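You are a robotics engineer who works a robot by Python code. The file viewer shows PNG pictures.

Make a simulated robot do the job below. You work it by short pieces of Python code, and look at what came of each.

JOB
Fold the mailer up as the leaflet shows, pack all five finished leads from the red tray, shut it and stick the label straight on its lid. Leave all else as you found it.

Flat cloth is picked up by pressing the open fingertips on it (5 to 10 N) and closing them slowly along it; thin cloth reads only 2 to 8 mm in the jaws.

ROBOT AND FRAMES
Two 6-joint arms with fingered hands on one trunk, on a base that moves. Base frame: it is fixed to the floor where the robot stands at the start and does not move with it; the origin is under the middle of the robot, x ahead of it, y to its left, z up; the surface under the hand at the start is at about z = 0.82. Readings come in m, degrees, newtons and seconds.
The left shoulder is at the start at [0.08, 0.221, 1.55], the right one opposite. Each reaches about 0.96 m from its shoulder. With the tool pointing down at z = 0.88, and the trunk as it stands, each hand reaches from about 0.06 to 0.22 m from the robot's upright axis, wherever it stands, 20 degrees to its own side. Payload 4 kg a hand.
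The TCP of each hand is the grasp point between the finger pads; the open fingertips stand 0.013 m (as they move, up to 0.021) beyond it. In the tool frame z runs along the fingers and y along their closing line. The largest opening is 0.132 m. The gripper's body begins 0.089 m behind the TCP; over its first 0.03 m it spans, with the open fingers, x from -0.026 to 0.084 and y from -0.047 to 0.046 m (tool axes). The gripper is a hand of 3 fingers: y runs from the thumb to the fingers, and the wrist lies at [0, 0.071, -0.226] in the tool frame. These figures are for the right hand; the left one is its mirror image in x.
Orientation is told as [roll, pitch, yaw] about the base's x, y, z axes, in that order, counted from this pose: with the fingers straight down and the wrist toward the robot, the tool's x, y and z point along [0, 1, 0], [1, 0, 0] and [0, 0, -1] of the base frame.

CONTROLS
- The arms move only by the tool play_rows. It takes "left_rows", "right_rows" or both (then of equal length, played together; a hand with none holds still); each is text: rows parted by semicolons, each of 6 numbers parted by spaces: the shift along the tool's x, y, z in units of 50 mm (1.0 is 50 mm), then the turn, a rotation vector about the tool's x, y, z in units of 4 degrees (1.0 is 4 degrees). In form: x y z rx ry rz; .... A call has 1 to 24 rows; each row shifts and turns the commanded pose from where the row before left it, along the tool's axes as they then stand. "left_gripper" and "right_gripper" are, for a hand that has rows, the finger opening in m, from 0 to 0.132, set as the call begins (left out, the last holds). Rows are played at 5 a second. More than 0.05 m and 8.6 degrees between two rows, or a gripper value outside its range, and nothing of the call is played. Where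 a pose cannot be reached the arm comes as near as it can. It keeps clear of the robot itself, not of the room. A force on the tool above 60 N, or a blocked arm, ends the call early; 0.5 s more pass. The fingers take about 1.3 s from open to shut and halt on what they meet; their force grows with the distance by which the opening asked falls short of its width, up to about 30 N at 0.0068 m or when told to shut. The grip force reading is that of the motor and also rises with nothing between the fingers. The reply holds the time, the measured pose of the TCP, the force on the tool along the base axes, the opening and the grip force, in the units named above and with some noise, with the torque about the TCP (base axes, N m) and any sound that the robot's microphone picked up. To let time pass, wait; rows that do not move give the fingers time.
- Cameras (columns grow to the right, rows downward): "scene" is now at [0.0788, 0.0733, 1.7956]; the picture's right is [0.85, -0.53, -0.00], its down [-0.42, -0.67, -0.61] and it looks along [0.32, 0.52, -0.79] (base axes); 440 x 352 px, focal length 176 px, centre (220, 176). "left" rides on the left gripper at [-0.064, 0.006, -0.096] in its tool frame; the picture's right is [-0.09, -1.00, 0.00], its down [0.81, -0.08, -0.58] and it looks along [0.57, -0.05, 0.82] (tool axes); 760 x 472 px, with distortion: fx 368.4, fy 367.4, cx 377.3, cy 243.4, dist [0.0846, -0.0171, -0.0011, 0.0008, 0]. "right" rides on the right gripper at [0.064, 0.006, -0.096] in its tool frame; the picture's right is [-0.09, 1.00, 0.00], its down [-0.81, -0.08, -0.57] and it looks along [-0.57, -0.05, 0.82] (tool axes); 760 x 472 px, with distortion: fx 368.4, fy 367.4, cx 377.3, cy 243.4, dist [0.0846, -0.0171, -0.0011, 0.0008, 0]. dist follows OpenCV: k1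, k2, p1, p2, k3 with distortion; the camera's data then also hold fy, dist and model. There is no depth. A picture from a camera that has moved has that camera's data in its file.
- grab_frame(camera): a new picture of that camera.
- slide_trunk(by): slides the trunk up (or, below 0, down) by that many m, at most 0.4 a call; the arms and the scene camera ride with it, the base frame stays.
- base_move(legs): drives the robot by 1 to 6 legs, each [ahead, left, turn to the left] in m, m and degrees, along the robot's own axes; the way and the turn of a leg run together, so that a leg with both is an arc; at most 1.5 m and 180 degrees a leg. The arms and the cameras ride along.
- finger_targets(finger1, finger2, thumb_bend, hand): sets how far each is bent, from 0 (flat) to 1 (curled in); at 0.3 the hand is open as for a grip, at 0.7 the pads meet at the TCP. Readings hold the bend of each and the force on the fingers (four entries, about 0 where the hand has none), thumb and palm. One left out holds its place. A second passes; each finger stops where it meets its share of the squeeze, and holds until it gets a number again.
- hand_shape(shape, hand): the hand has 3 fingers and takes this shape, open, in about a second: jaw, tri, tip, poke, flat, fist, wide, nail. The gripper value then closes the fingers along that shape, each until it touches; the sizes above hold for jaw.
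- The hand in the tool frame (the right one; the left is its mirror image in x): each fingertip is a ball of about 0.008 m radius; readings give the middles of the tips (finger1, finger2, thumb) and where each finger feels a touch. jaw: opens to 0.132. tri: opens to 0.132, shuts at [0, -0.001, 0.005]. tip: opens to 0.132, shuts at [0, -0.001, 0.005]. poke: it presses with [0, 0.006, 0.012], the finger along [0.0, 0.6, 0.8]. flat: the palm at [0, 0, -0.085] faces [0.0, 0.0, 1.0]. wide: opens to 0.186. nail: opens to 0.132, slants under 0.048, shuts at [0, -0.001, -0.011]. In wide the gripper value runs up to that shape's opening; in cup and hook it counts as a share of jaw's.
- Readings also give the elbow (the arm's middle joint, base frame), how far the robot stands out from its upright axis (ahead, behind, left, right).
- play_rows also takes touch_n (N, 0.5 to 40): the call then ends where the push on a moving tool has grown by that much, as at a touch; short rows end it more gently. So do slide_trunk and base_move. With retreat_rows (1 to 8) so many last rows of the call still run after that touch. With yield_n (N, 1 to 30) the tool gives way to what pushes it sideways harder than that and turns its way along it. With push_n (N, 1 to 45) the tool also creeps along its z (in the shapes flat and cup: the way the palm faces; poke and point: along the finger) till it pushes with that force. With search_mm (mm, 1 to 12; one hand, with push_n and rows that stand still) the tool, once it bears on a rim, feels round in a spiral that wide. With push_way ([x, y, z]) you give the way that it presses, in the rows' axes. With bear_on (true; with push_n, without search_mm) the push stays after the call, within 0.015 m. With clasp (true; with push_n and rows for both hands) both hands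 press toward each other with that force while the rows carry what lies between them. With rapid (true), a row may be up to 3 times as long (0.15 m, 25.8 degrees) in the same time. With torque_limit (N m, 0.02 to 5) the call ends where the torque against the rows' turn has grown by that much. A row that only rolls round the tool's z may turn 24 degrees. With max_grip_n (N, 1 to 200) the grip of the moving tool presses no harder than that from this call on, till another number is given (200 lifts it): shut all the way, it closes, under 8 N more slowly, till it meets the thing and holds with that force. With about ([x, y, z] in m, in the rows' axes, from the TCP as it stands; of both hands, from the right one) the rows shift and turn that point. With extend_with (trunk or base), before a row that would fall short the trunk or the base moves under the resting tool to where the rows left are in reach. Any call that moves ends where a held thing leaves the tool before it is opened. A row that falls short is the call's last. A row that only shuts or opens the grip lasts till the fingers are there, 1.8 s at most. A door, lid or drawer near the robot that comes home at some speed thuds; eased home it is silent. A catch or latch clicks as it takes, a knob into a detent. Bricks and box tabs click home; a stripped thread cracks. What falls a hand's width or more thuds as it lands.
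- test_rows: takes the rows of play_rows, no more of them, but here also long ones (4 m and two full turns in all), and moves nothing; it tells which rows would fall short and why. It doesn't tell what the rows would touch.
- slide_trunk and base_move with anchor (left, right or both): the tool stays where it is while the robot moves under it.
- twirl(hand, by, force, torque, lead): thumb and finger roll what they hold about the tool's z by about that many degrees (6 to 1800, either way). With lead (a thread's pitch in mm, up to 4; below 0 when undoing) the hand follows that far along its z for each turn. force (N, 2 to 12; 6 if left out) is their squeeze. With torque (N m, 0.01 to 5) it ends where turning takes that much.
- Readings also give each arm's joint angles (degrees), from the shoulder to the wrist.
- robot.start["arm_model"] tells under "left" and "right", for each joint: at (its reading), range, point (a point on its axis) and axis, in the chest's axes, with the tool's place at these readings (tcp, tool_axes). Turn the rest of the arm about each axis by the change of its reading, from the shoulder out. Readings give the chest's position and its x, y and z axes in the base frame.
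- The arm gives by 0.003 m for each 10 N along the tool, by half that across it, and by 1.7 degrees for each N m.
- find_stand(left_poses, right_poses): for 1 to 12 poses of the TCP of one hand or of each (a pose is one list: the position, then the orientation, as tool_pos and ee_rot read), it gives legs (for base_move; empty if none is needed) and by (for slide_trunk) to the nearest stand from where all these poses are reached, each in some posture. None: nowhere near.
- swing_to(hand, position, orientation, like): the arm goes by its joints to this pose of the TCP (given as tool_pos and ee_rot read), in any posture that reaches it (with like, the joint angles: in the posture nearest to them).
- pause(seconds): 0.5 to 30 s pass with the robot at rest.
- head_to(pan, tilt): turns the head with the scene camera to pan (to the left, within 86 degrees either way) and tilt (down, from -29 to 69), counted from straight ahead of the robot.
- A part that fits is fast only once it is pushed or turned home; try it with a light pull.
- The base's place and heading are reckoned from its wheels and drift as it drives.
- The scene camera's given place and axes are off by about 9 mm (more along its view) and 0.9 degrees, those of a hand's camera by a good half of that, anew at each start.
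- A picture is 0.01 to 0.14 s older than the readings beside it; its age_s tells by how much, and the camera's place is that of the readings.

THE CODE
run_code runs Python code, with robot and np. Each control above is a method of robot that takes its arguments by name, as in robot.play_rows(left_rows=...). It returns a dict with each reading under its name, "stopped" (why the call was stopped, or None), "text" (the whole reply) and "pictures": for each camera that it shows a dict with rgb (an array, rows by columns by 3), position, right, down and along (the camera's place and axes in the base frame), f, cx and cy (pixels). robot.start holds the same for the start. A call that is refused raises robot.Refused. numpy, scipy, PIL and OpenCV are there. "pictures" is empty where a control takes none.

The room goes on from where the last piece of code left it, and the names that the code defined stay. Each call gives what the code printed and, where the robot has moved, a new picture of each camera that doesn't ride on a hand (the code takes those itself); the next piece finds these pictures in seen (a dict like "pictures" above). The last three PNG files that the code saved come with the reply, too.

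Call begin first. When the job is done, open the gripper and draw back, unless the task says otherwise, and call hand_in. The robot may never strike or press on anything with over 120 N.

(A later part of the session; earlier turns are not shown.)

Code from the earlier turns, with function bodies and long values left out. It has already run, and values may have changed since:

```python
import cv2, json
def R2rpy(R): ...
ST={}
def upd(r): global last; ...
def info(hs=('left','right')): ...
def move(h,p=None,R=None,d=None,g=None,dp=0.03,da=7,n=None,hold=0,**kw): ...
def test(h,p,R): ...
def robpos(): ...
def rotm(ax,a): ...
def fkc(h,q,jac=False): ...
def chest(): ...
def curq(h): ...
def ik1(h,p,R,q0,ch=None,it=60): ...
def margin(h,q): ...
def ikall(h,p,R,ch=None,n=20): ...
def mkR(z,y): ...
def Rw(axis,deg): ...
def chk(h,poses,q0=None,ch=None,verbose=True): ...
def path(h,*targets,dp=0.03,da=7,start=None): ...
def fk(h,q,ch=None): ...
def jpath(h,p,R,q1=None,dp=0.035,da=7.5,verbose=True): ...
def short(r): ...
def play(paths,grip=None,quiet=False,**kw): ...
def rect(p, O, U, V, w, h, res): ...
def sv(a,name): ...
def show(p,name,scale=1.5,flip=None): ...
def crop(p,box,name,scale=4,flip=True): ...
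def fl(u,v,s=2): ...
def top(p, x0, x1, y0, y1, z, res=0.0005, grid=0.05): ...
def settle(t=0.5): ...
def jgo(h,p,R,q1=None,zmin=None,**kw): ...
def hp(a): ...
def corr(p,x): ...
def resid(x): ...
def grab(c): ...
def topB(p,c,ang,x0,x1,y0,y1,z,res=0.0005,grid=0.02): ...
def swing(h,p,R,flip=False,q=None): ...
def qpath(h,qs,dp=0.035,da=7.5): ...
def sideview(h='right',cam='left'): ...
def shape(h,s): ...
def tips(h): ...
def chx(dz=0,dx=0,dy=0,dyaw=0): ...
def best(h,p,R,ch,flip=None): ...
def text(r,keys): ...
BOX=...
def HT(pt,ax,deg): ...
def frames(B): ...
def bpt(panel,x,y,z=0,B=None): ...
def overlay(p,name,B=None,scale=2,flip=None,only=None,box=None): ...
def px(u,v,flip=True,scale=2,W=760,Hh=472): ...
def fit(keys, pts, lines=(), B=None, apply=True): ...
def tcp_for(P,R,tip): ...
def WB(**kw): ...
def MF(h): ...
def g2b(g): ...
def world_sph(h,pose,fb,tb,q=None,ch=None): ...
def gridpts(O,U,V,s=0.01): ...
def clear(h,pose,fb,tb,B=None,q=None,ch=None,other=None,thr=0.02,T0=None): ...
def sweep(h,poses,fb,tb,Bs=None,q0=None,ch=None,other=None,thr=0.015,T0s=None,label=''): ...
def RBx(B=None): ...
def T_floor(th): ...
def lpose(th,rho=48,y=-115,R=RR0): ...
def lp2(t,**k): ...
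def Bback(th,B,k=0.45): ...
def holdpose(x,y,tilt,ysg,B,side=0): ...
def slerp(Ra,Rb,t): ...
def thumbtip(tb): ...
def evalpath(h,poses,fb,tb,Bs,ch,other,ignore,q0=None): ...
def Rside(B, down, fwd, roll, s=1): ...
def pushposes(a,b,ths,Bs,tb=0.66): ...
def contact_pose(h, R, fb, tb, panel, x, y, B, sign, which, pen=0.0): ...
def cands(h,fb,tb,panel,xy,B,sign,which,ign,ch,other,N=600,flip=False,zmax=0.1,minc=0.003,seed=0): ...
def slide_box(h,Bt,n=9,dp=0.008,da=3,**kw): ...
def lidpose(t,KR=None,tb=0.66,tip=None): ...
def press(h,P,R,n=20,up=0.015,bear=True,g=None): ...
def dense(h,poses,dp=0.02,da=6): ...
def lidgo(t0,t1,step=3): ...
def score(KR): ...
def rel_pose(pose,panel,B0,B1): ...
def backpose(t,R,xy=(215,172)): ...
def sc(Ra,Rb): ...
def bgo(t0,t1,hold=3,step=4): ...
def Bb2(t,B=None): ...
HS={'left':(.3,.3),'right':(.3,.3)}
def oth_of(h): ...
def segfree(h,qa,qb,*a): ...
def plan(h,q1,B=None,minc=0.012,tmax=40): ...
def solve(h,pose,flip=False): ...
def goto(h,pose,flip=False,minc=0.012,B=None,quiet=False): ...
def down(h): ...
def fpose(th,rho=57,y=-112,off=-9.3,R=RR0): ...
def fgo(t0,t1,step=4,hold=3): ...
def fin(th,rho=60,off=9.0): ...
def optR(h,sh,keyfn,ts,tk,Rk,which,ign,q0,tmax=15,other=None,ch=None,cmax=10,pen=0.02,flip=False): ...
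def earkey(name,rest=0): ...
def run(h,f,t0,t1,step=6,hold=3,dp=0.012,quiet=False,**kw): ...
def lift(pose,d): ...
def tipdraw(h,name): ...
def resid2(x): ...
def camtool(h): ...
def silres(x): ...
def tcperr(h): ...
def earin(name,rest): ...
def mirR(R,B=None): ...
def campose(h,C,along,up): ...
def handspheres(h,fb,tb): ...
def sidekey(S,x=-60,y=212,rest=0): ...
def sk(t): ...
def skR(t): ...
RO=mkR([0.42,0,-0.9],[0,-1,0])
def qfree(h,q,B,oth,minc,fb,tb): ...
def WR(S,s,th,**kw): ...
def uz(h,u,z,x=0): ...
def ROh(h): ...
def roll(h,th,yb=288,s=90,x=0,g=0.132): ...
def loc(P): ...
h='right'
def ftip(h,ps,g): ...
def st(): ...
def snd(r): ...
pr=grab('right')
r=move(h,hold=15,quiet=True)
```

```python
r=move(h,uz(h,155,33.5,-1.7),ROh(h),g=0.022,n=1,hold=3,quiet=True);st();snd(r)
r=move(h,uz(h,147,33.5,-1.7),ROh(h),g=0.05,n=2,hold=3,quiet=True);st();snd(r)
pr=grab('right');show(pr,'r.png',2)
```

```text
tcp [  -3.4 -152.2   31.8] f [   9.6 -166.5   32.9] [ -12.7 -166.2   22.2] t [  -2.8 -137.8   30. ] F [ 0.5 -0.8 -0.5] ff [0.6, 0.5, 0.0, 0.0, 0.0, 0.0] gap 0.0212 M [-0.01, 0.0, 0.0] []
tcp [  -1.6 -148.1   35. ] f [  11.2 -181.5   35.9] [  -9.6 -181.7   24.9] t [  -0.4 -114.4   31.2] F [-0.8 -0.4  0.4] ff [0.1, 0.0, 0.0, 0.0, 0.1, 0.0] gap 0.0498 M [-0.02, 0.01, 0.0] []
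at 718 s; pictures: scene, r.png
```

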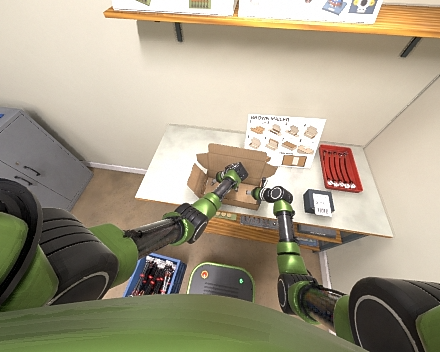

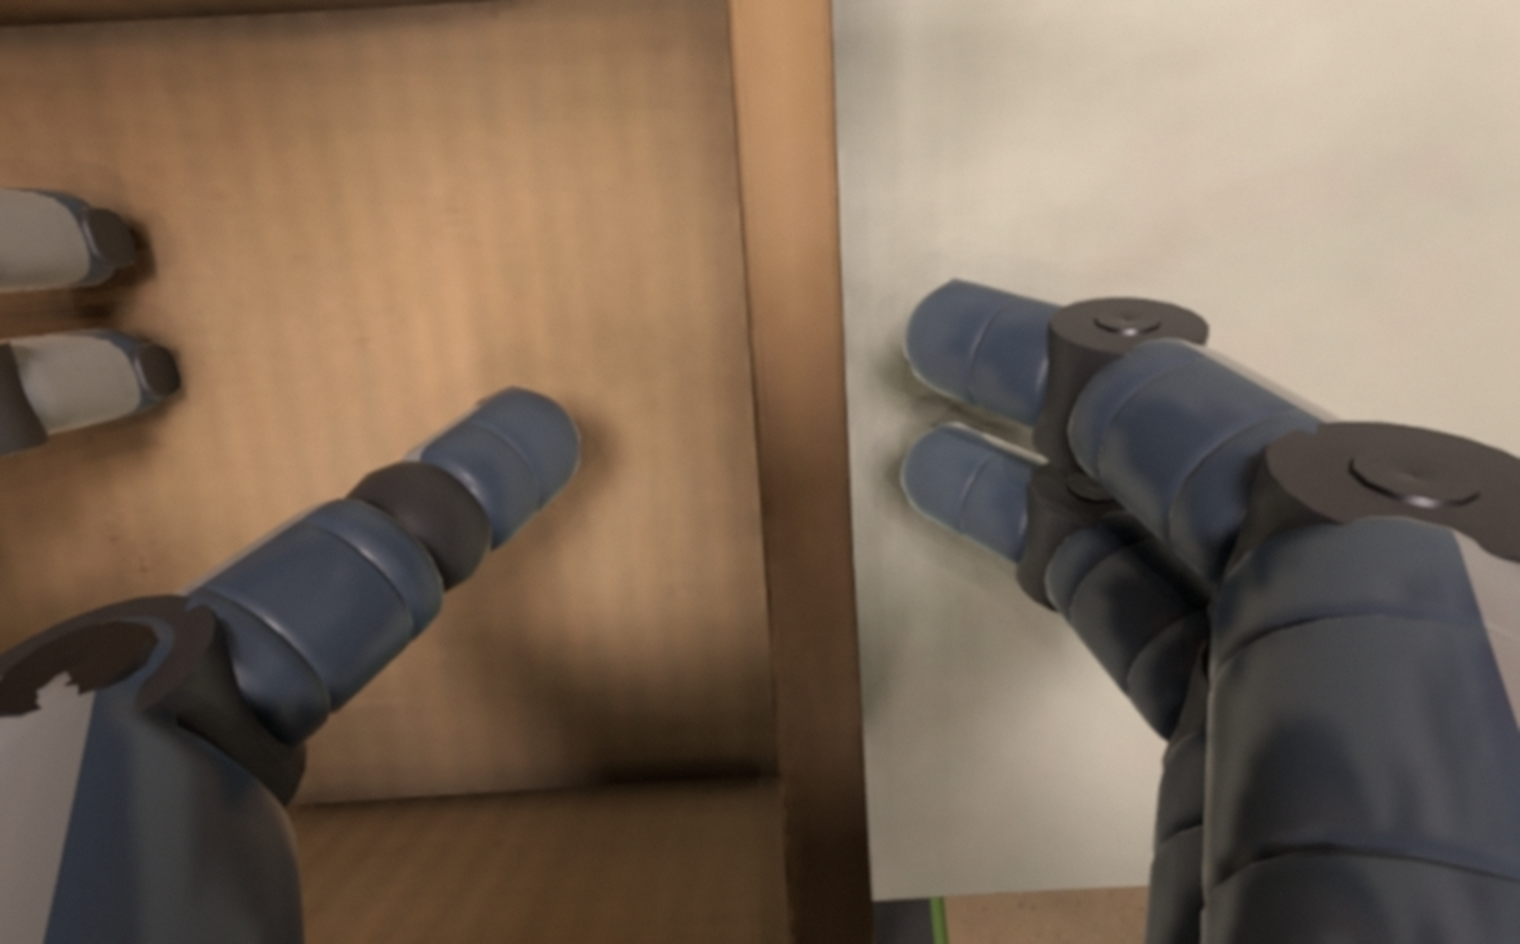

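```python
BOX.update(sR=90,pR=90,iR=90,eFR=90,eBR=90)
r=move(h,uz(h,147,110,-30),ROh(h),quiet=True)
R_=Rw(RBx(BOX)[:,0],-20)@ROh(h)
tg=(uz(h,125,115,-15),R_)
pp=path(h,tg);sweep(h,pp,0.55,0.55,BOX,other=oth_of(h),thr=0.03)
print(R_[:,2])
```

```text
right q [-10, -3, 105, 29, -74, 91] -> [-19, 1, 101, 13, -76, 98] margin 39 minq2 -3 bad [] | cam/other -26@2, palm/other -11@2, neck/other -6@2, wrist/other 12@2, t_prox/other 12@2, f_tip/sR 28@0, f_tip/pR 28@0
[ 0.4113 -0.3252 -0.8515]
at 719 s; pictures: scene
```

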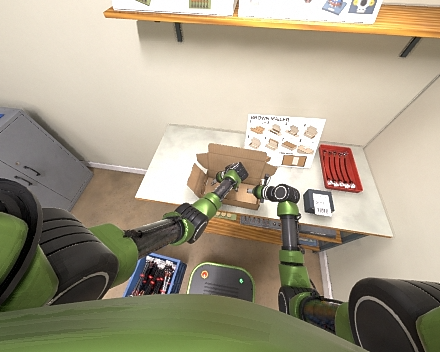

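```python
tg=(uz(h,112,100,-5),ROh(h))
pp=path(h,tg);sweep(h,pp,0.55,0.55,BOX,other=oth_of(h),thr=0.03)
play({h:pp+[pp[-1]]},quiet=True)
pr=grab('right');show(pr,'r.png',2);overlay(pr,'r2.png')
```

```text
right q [-8, -3, 102, 37, -72, 88] -> [-10, 0, 98, 37, -69, 89] margin 43 minq2 -3 bad [] | cam/other -6@1, palm/other -2@1, f_tip/pR 9@1, f_tip/iR 9@1, neck/other 11@1, f_tip/sR 12@1, t_prox/other 15@1, f_tip/eFR 21@0, f_mid/pR 23@1, f_mid/sR 23@1, f_mid/iR 25@1, t_mid/other 27@1
at 720 s; pictures: scene, r.png, r2.png
```

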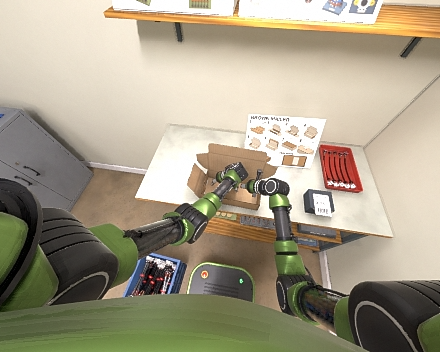

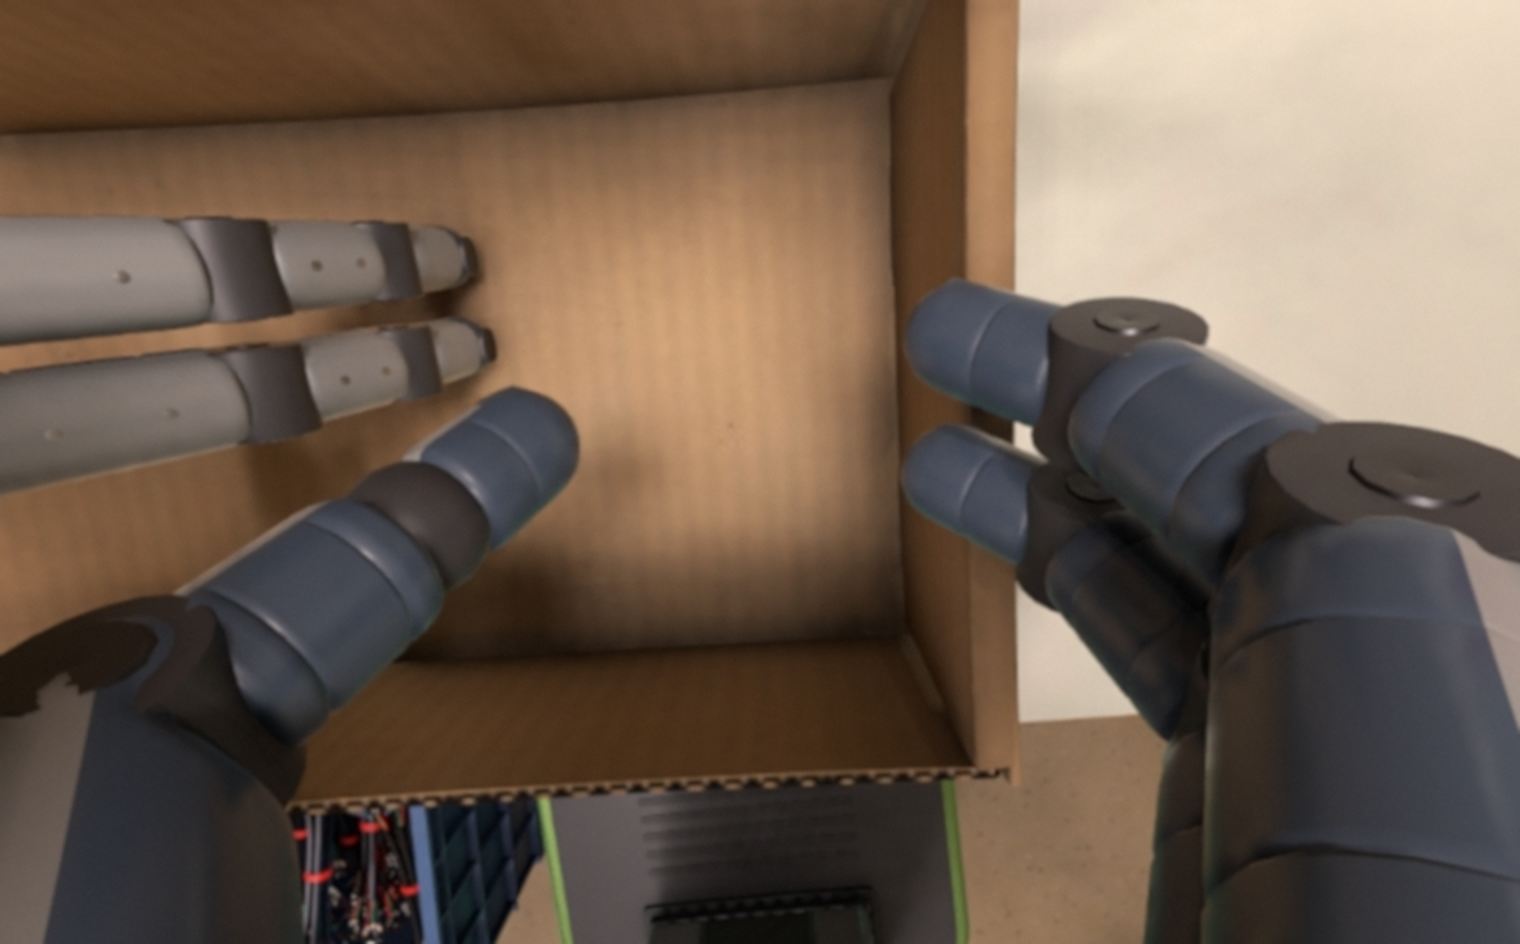

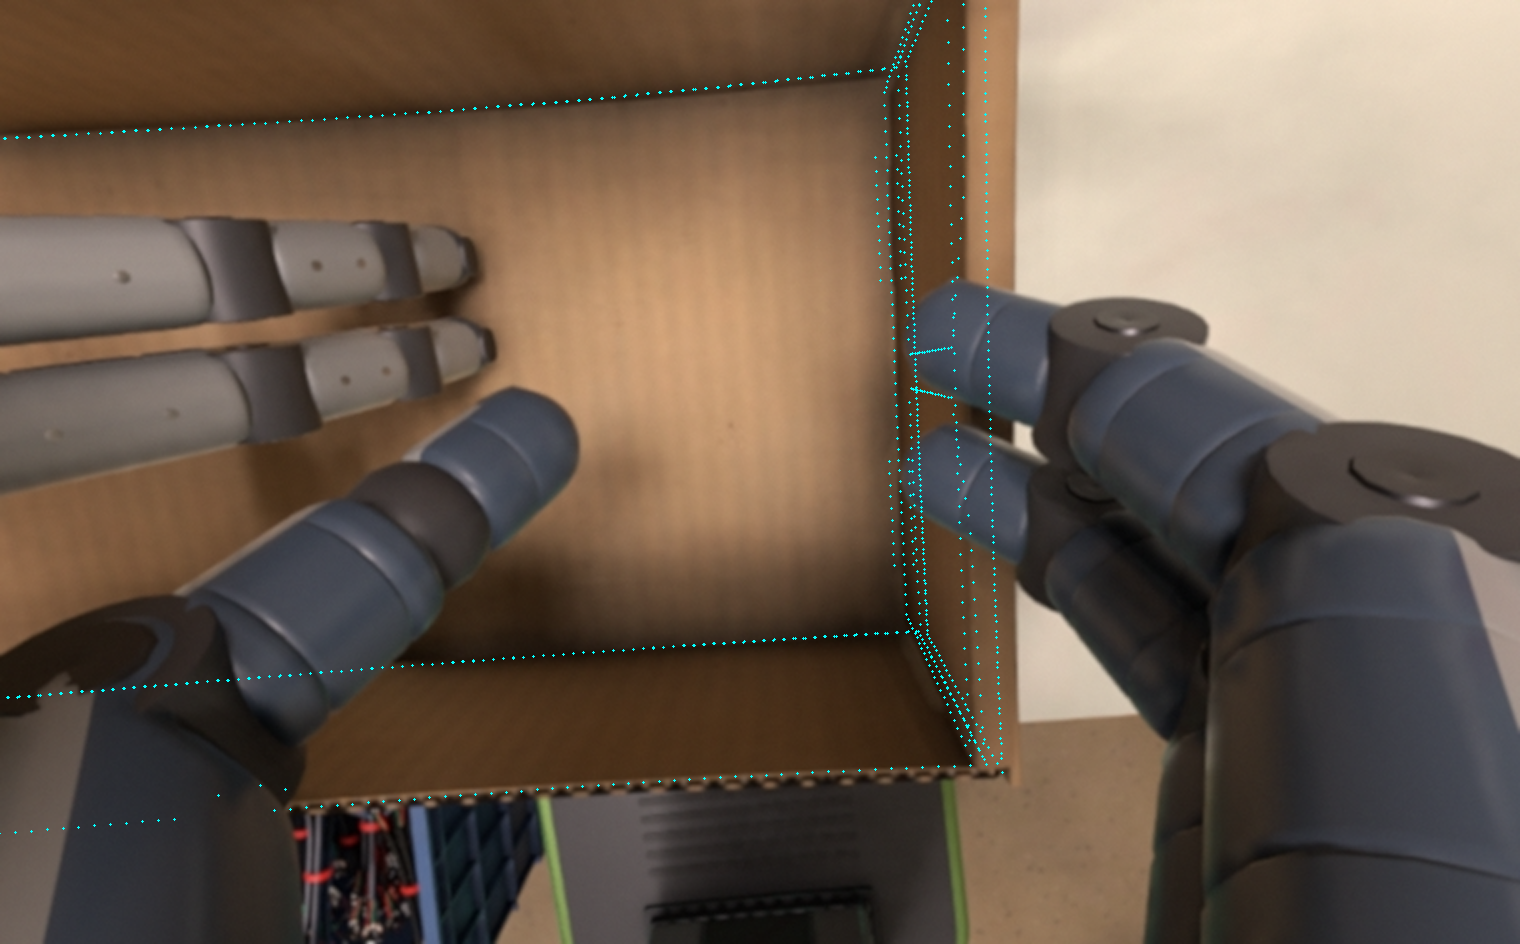

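```python
info()
a=pr['rgb'][20:340,410:520].astype(np.uint8);sv(cv2.resize(a,None,fx=5,fy=4,interpolation=cv2.INTER_CUBIC),'z.png')
r=move(h,uz(h,175,130,-30),ROh(h),quiet=True,max_grip_n=200,g=0.132)
def safe(h,pp,fb,tb,B=None,minc=0.002,ign=()):
    q=curq(h);w={}
    for i,ps in enumerate(pp):
        q,e=ik1(h,ps[0],ps[1],q,None)
        if e>1.5e-3: raise Exception('unreachable at %d'%i)
        for k,v in clear(h,ps,fb,tb,B or BOX,q,None,oth_of(h),minc).items():
            if not any(s in k for s in ign): w[k]=min(w.get(k,1),round(v,4))
    if w: raise Exception('too close %s'%w)
    return pp
info()
```

```text
left p [0.6752 0.4296 0.8357] rpy [  9.1  -1.  -93.6] F [-4.4  1.9 22.2] gap 0.1308 gf 0.0 ff [11.6, 0.0, 0.0, 0.0, 10.3, 0.0] q [-25.6, 25.2, 0.0, 52.4, -39.0, -87.3, -59.4]
right p [0.6358 0.2773 0.9252] rpy [ 24.9   0.  -92.3] F [ 0.2 -0.6 -0.6] gap 0.0498 gf 0.1 ff [0.1, 0.0, 0.0, 0.1, 0.0, 0.0] q [-9.5, -0.9, 0.0, 99.1, 36.7, -69.7, 88.7]
left p [0.6752 0.4288 0.8359] rpy [  9.2  -1.  -93.4] F [-4.6 -0.1 22.2] gap 0.132 gf 0.1 ff [10.4, 0.0, 0.1, 0.0, 11.9, 0.1] q [-25.7, 25.3, 0.0, 52.3, -39.0, -87.3, -59.3]
right p [0.6107 0.2151 0.9509] rpy [ 25.1   0.2 -91.7] F [-0.9  0.5 -1. ] gap 0.1307 gf 0.0 ff [0.1, 0.1, 0.0, 0.1, 0.0, 0.1] q [0.1, -5.3, 0.0, 108.2, 40.1, -79.5, 83.5]
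at 721 s; pictures: scene, z.png
```

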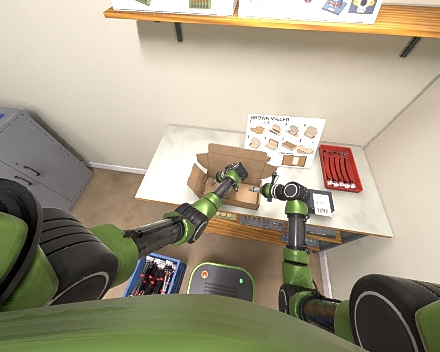

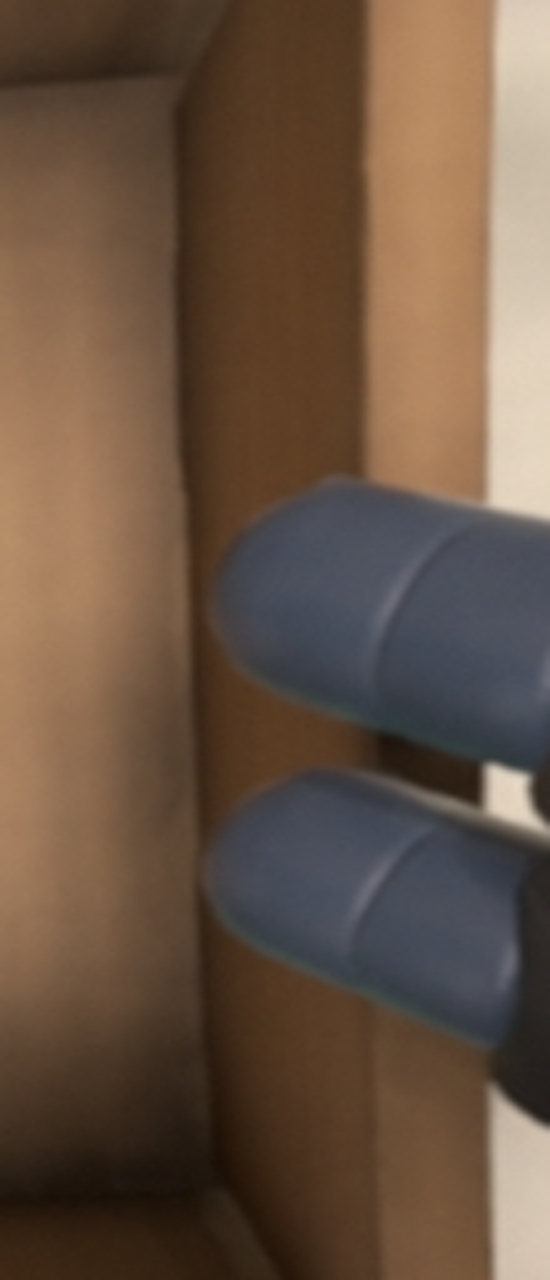

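```python
HS['right']=(0.3,0.3);HS['left']=(0.3,0.3)
pp=safe('right',path('right',(uz('right',260,190,-40),ROh('right'))),0.3,0.3);play({'right':pp},quiet=True)
r=move('left',d=[0,0,0.02],dp=0.01,quiet=True)
pp=path('left',(ST['left'][0]+[-0.02,0,0.11],ST['left'][1]))
sweep('left',pp,0.3,0.3,BOX,other=oth_of('left'),thr=0.02)
play({'left':safe('left',pp,0.3,0.3)+[pp[-1]]})
pl=grab('left');print(overlay(pl,'l.png'))
```

```text
left q [-26, 22, 63, -39, -94, -64] -> [-27, 19, 82, -41, -106, -74] margin 9 minq2 19 bad [] | 
left p [0.6556 0.4294 0.9553] rpy [  9.3  -1.1 -93.2] F [0.5 0.7 0.3] gap 0.1317 gf 0.0 ff [0.0, 0.0, 0.1, 0.0, 0.0, 0.0] q [-26.7, 19.0, 0.0, 82.4, -40.8, -106.3, -73.5]
True
at 725 s; pictures: scene, l.png
```

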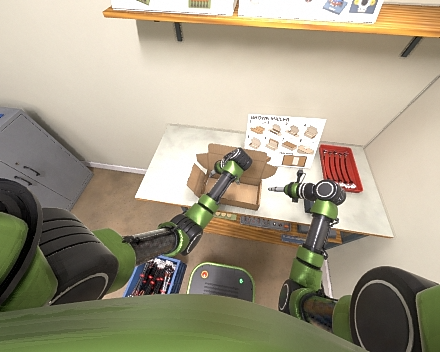

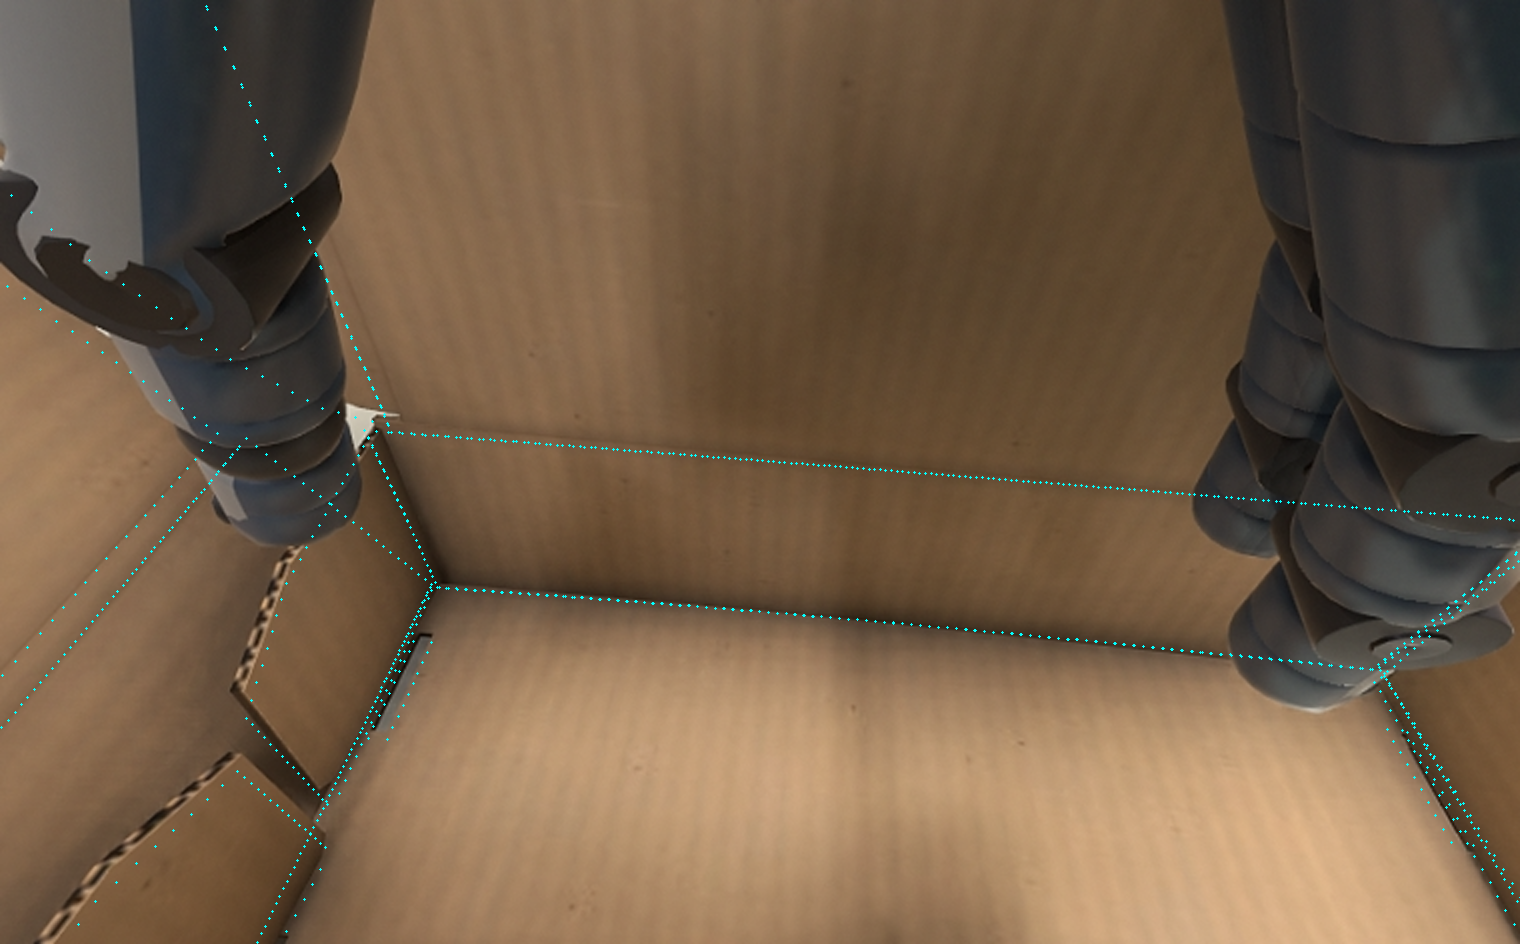

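```python
h='left'
R_=Rw([0,0,1],-45)@Rw([0,1,0],-15)@ST[h][1]
tg=(bpt('floor',-5,-55,100),R_)
pp=path(h,(bpt('floor',-15,-10,125),slerp(ST[h][1],R_,0.5)),tg)
sweep(h,pp,0.3,0.3,BOX,other=oth_of(h),thr=0.02)
```

```text
left q [-28, 17, 84, -40, -102, -76] -> [-33, 7, 90, -35, -67, -92] margin 13 minq2 7 bad [] | f_tip/front 14@7, t_tip/lid 20@7
at 725 s; pictures: none, as the robot has not moved
```

```python
play({'left':safe('left',pp,0.3,0.3)+[pp[-1]]*2})
pl=grab('left');print(overlay(pl,'l2.png'));show(pl,'l.png',2)
```

```text
left p [0.6375 0.3362 0.9232] rpy [  24.2   -0.1 -138.4] F [-0.3  0.3  0.2] gap 0.1317 gf 0.0 ff [0.0, 0.0, 0.0, 0.1, 0.0, 0.1] q [-33.1, 6.3, 0.0, 90.9, -35.3, -67.4, -91.6]
True
at 727 s; pictures: scene, l2.png, l.png
```

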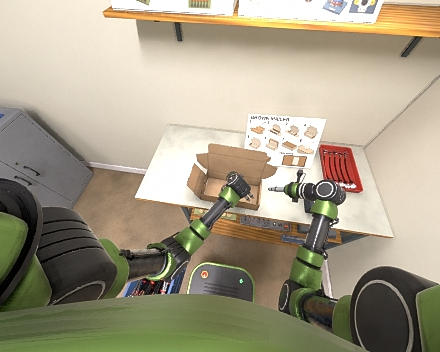

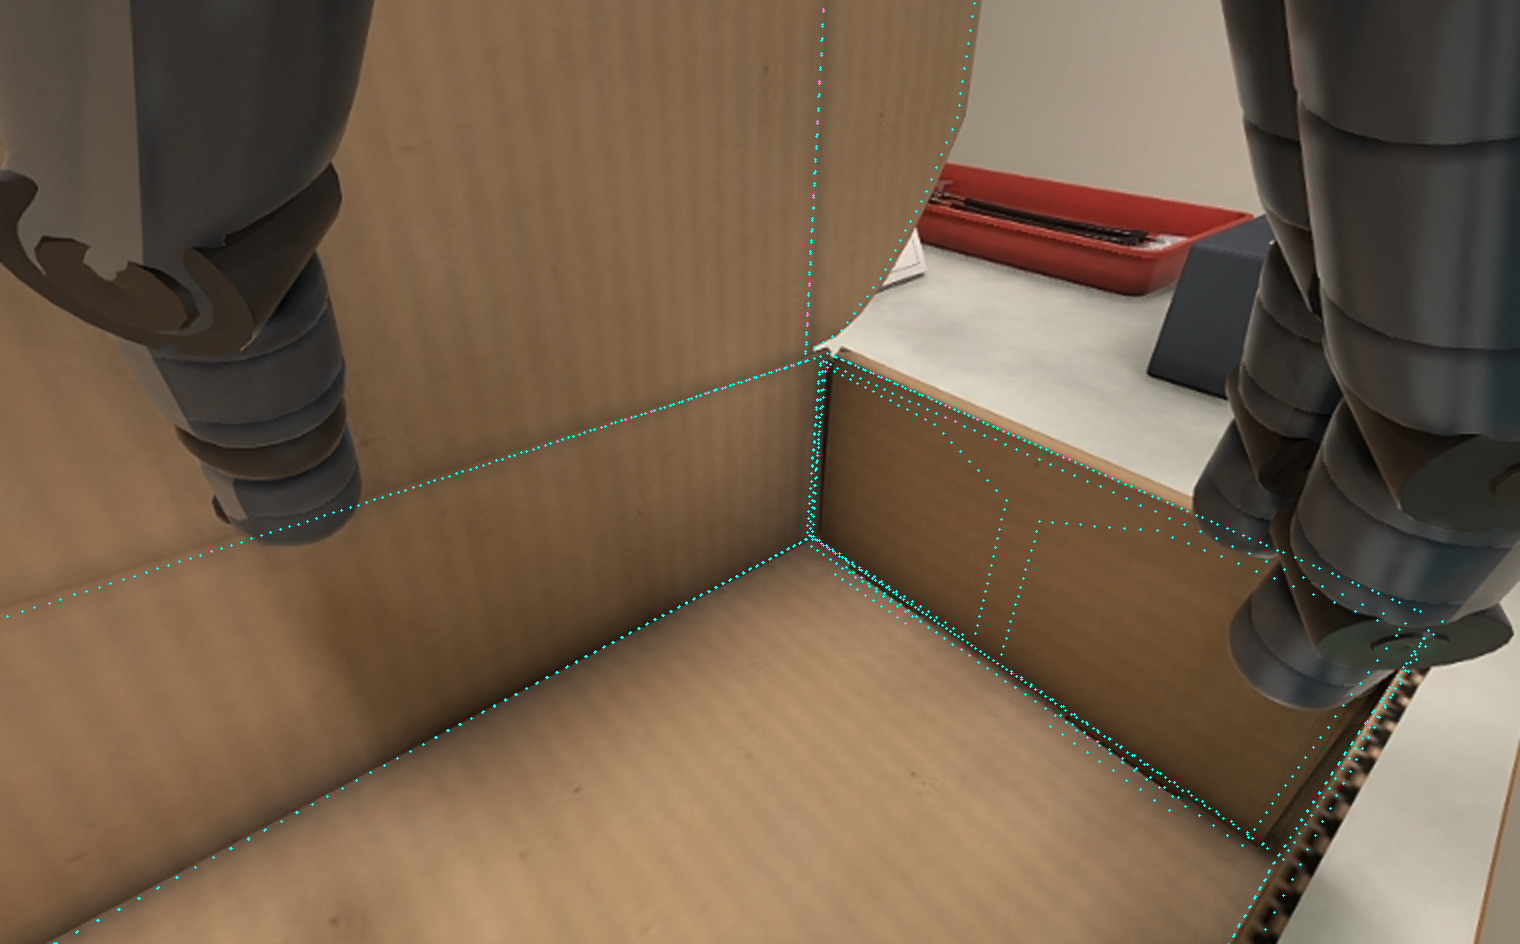

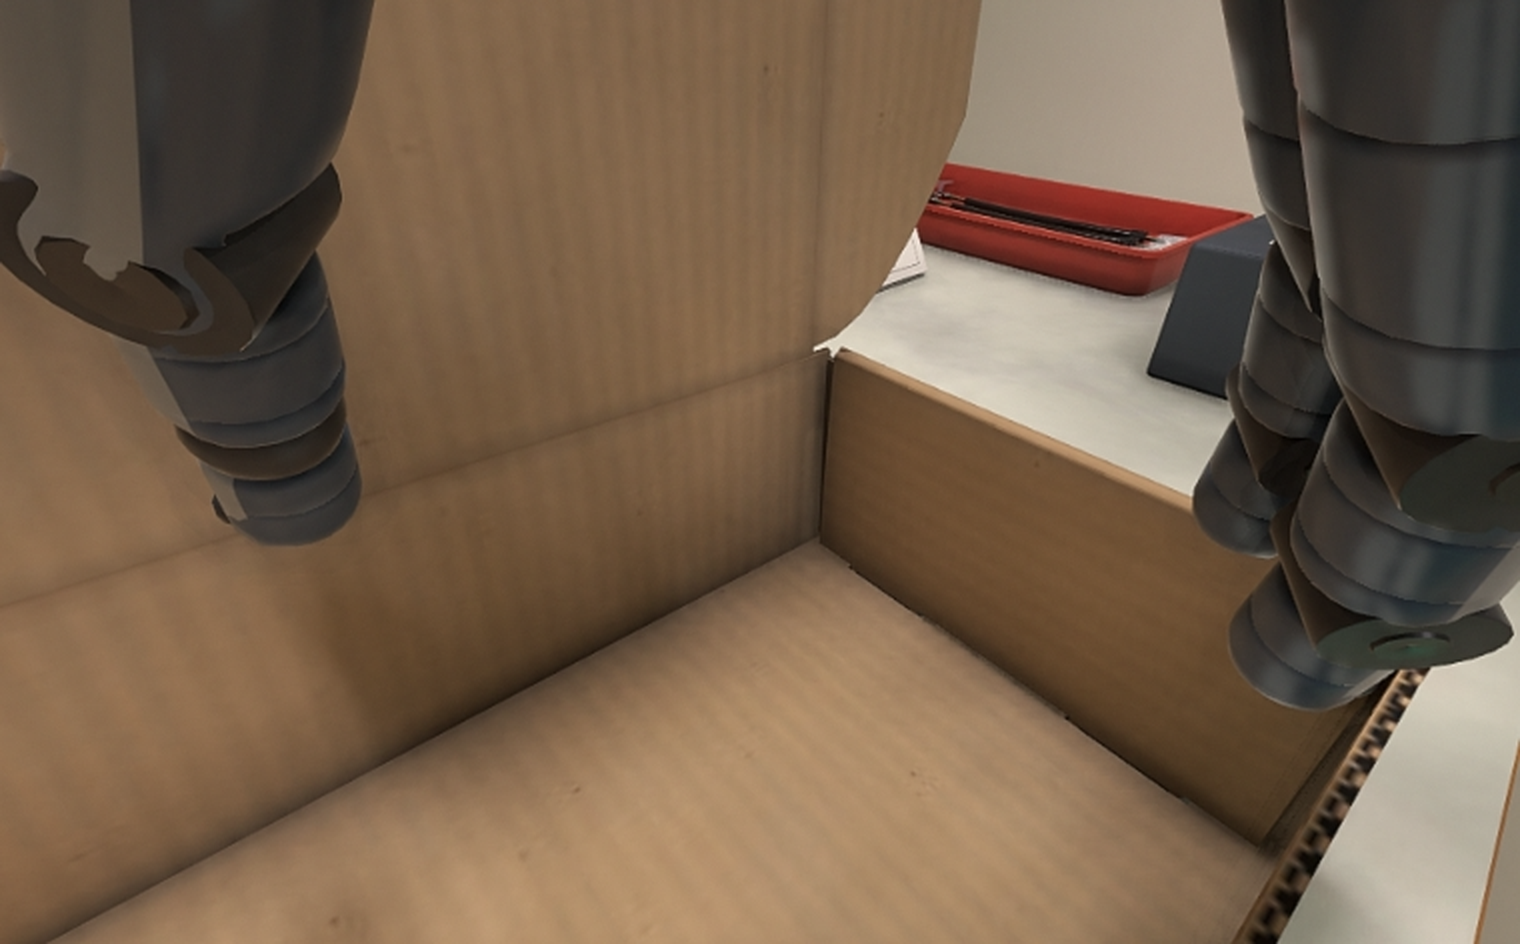

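```python
a=pl['rgb'][::-1,::-1][260:430,400:640].astype(np.float32);a=np.clip(a*1.6,0,255).astype(np.uint8);sv(cv2.resize(a,None,fx=6,fy=6,interpolation=cv2.INTER_CUBIC),'z.png')
```

```text
at 727 s; pictures: z.png
```

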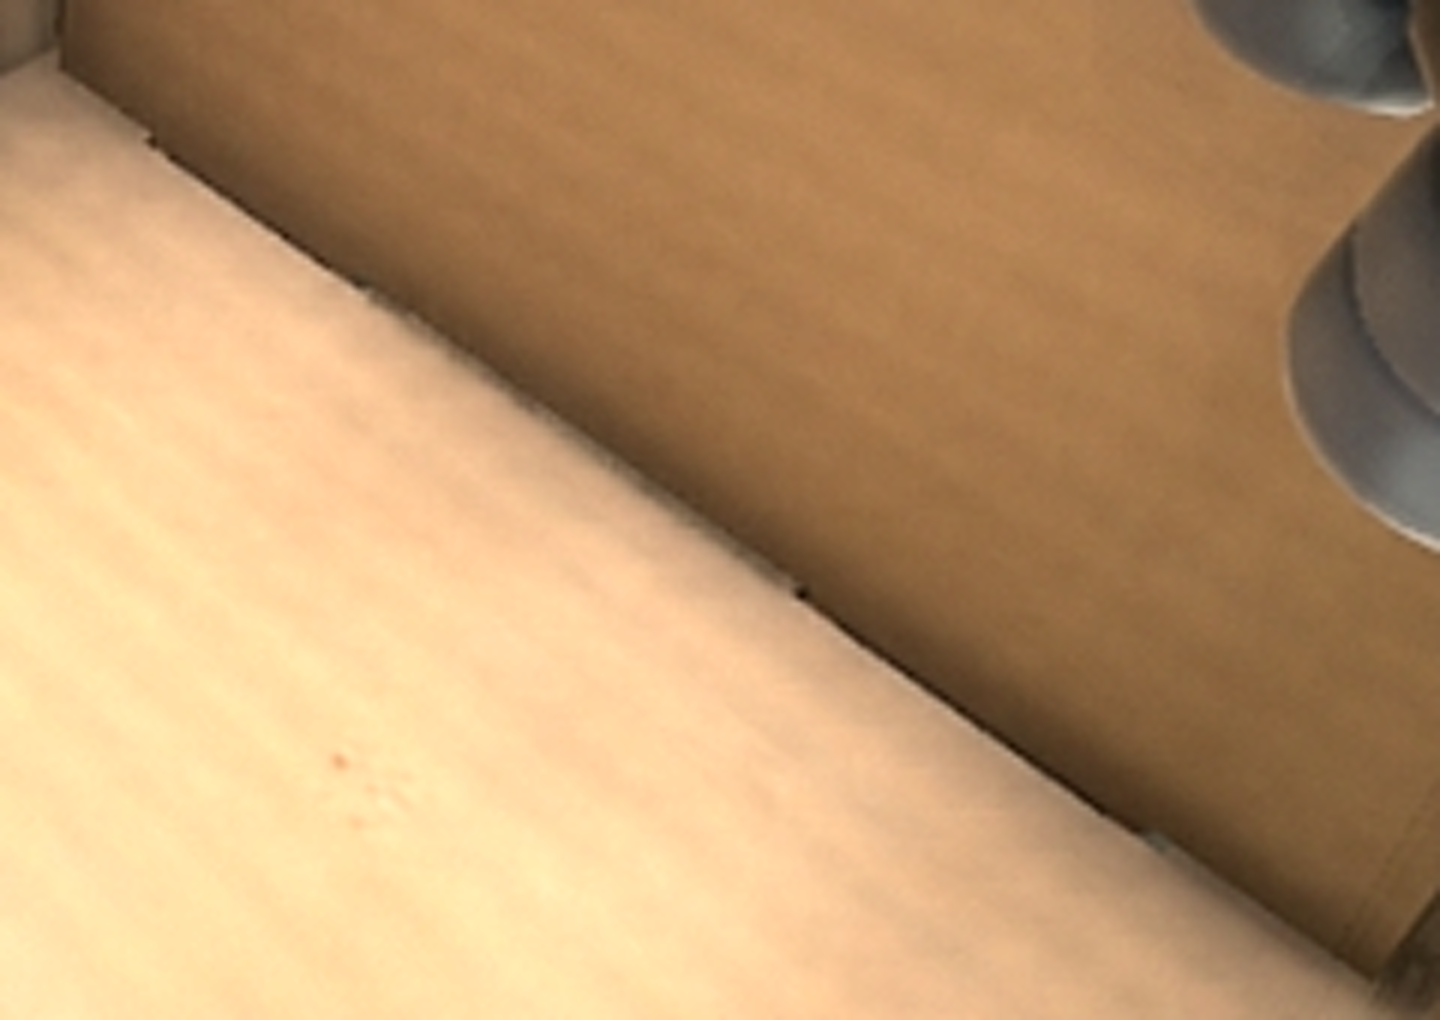

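```python
h='left'
P0=roll(h,0);out=RBx(BOX)@np.array([0,1.,0])
A=(P0[0]+out*0.078+[0,0,0.07],P0[1])
r=move(h,d=[-0.03,0.02,0.05],quiet=True)
goto(h,A)
Ph,Rh=holdpose(20,-40,9,1,BOX)
print(loc(Ph),R2rpy(Rh))
pp=[(Ph+[-0.02,0,0.13],Rh),(Ph+[0,0,0.06],Rh),(Ph+[0,0,0.015],Rh)]
q1=solve('right',pp[0],False)
sweep('right',path('right',*pp[1:],start=pp[0]),0.3,0.3,BOX,q0=q1,other=oth_of('right'),thr=0.02)
```

```text
left n 16 min [0.6081 0.3478 0.9786] max [0.6806 0.4075 1.0884]
left n 17 min [0.6641 0.4267 1.0256] max [0.7186 0.7089 1.0865]
left p [0.6609 0.706  1.0307] rpy [-25.2   0.   83.7] F [ 0.   0.1 -0.1] gap 0.1317 gf 0.1 ff [0.0, 0.0, 0.1, 0.0, 0.1, 0.1] q [25.7, 13.2, 0.0, 99.9, 49.6, -109.5, 67.4]
[ 25.3 -39.6  14. ] [-9.     -1.1015 87.9083]
 right q [-31, 24, 73, -39, -109, -63] -> [-30, 29, 49, -37, -94, -52] margin 6 minq2 24 bad [] | f_tip/floor 15@4, t_tip/floor 15@4, f_tip/table 16@4, t_tip/table 16@4
at 737 s; pictures: scene
```

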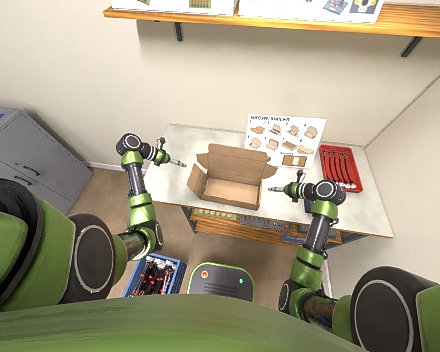

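```python
def ROh(h): return RBx(BOX)@RO if h=='right' else mirR(RBx(BOX)@RO)
print(R2rpy(ROh('left')))
goto('right',pp[0])
play({'right':safe('right',path('right',pp[1]),0.3,0.3)},quiet=True)
r=press('right',Ph,Rh,n=20)
pl=grab('left');overlay(pl,'l.png')
```

```text
[-25.0169   0.      87.9083]
right n 8 min [0.5514 0.1534 0.9995] max [0.5932 0.2969 1.0102]
right n 19 min [0.5658 0.2985 0.9576] max [0.6546 0.3532 0.9943]
right p [0.6481 0.3487 0.9682] rpy [-8.9 -1.  87.7] F [-0.1  0.2 -0.1] gap 0.1314 gf 0.1 ff [0.0, 0.0, 0.0, 0.0, 0.0, 0.0] q [-30.9, 22.4, 0.0, 79.4, -40.1, -113.3, -65.8]
!! stopped in row 6 (right hand): the force on the tool changed by as much as was asked; the commanded pose now lies on the row's line, as far along as the tool got
right p [0.6701 0.3509 0.8336] rpy [-9.1 -1.1 87.7] F [-3.9 -3.  20. ] gap 0.1318 gf 0.1 ff [10.5, 0.0, 0.0, 0.1, 9.4, 0.0] q [-29.7, 30.2, 0.0, 44.1, -36.6, -90.9, -49.6]
at 750 s; pictures: scene, l.png
```

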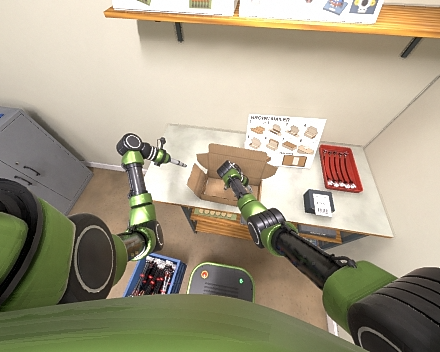

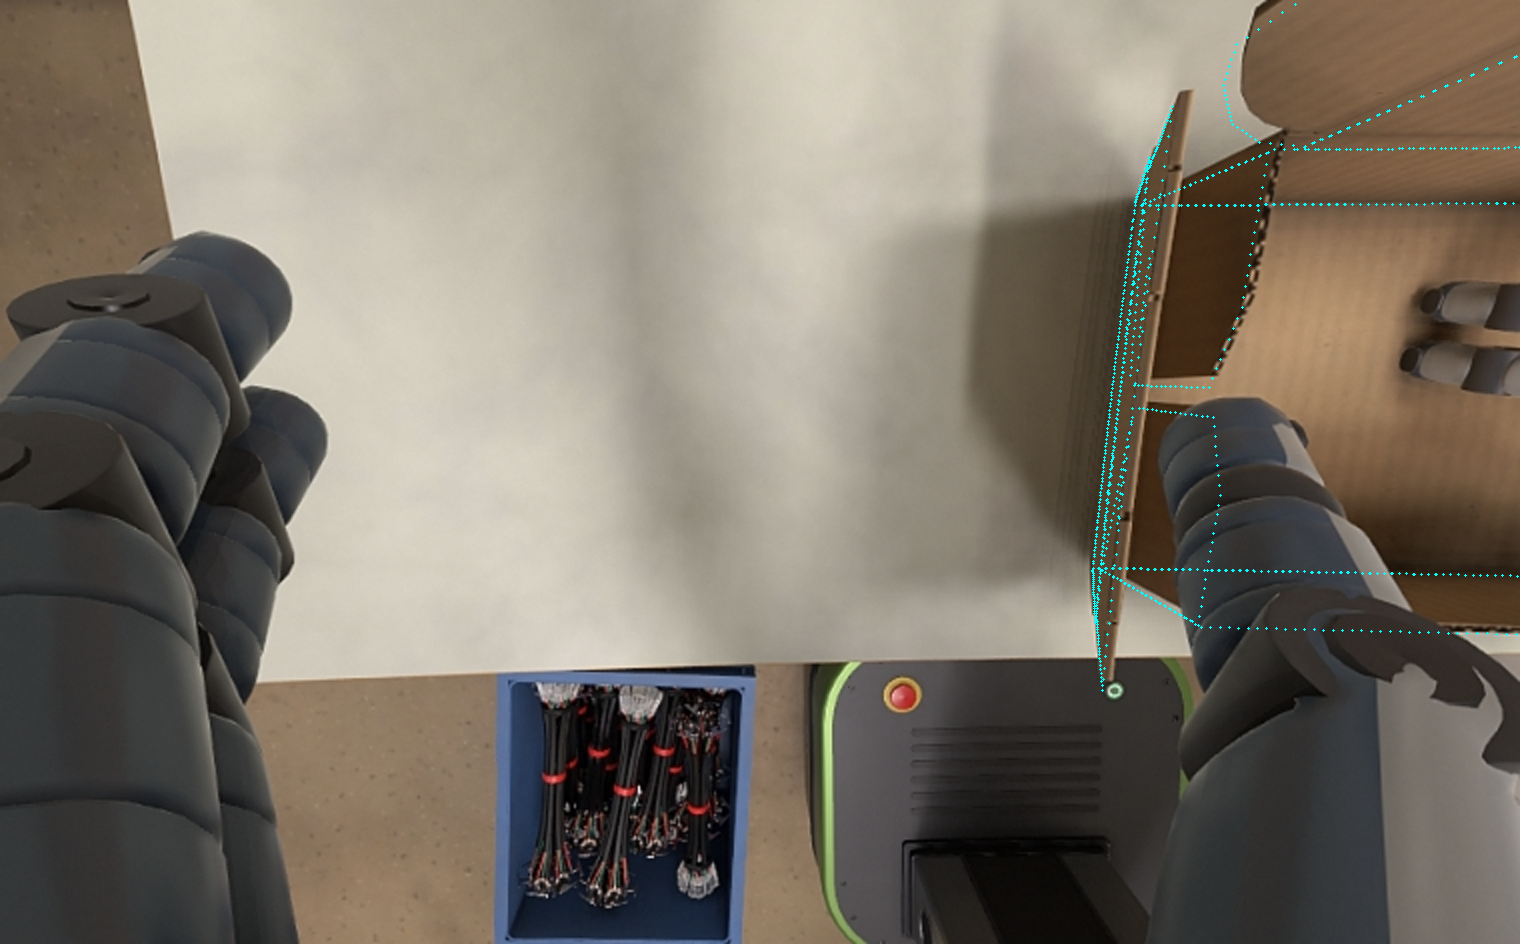

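```python
h='left'
P0=roll(h,0);out=RBx(BOX)@np.array([0,1.,0])
B_=(P0[0]+out*0.078,P0[1])
ths=list(range(0,101,10))
sweep(h,[roll(h,t) for t in ths],0.3,0.3,[WR('L',90,t) for t in ths],other=oth_of(h),thr=0.02)
sweep(h,[(uz(h,u,z,-1.7),ROh(h)) for u,z in [(137,55),(141,39),(155,33)]],0.55,0.55,None,other=oth_of(h),thr=0.02)
play({h:safe(h,path(h,B_,dp=0.02),0.3,0.3)},quiet=True,max_grip_n=5)
r=move(h,*P0,dp=0.012,hold=2);snd(r)
r=run(h,lambda t:roll(h,t),0,90,step=5,hold=3,dp=0.008);snd(r)
pl=grab('left');overlay(pl,'l.png',B=WR('L',90,90))
```

```text
left q [16, 5, 98, 46, -93, 69] -> [7, 2, 92, 44, -81, 69] margin 22 minq2 2 bad [] | t_tip/iL 0@7, t_mid/iL 5@0
 left q [2, 2, 88, 44, -74, 70] -> [4, 3, 84, 45, -73, 66] margin 41 minq2 2 bad [] | f_tip/table 16@2
left p [0.6513 0.6289 0.9598] rpy [-24.9  -0.2  88. ] F [ 0.9  1.9 -0.6] gap 0.1309 gf 0.0 ff [0.0, 0.0, 0.0, 0.1, 0.5, 0.0] q [15.8, 4.4, 0.0, 99.2, 45.3, -93.3, 69.7]
left p [0.6506 0.5638 0.9126] rpy [-25.1   0.5  87.6] F [0.1 0.5 1.8] gap 0.1317 gf 0.0 ff [0.0, 0.0, 0.0, 0.0, 1.8, 0.0] q [7.2, 2.0, 0.0, 93.9, 44.5, -82.1, 70.2]
mean [-0.1   0.24  1.91] [-3.16 -2.7  19.57]
at 759 s; pictures: scene, l.png
```

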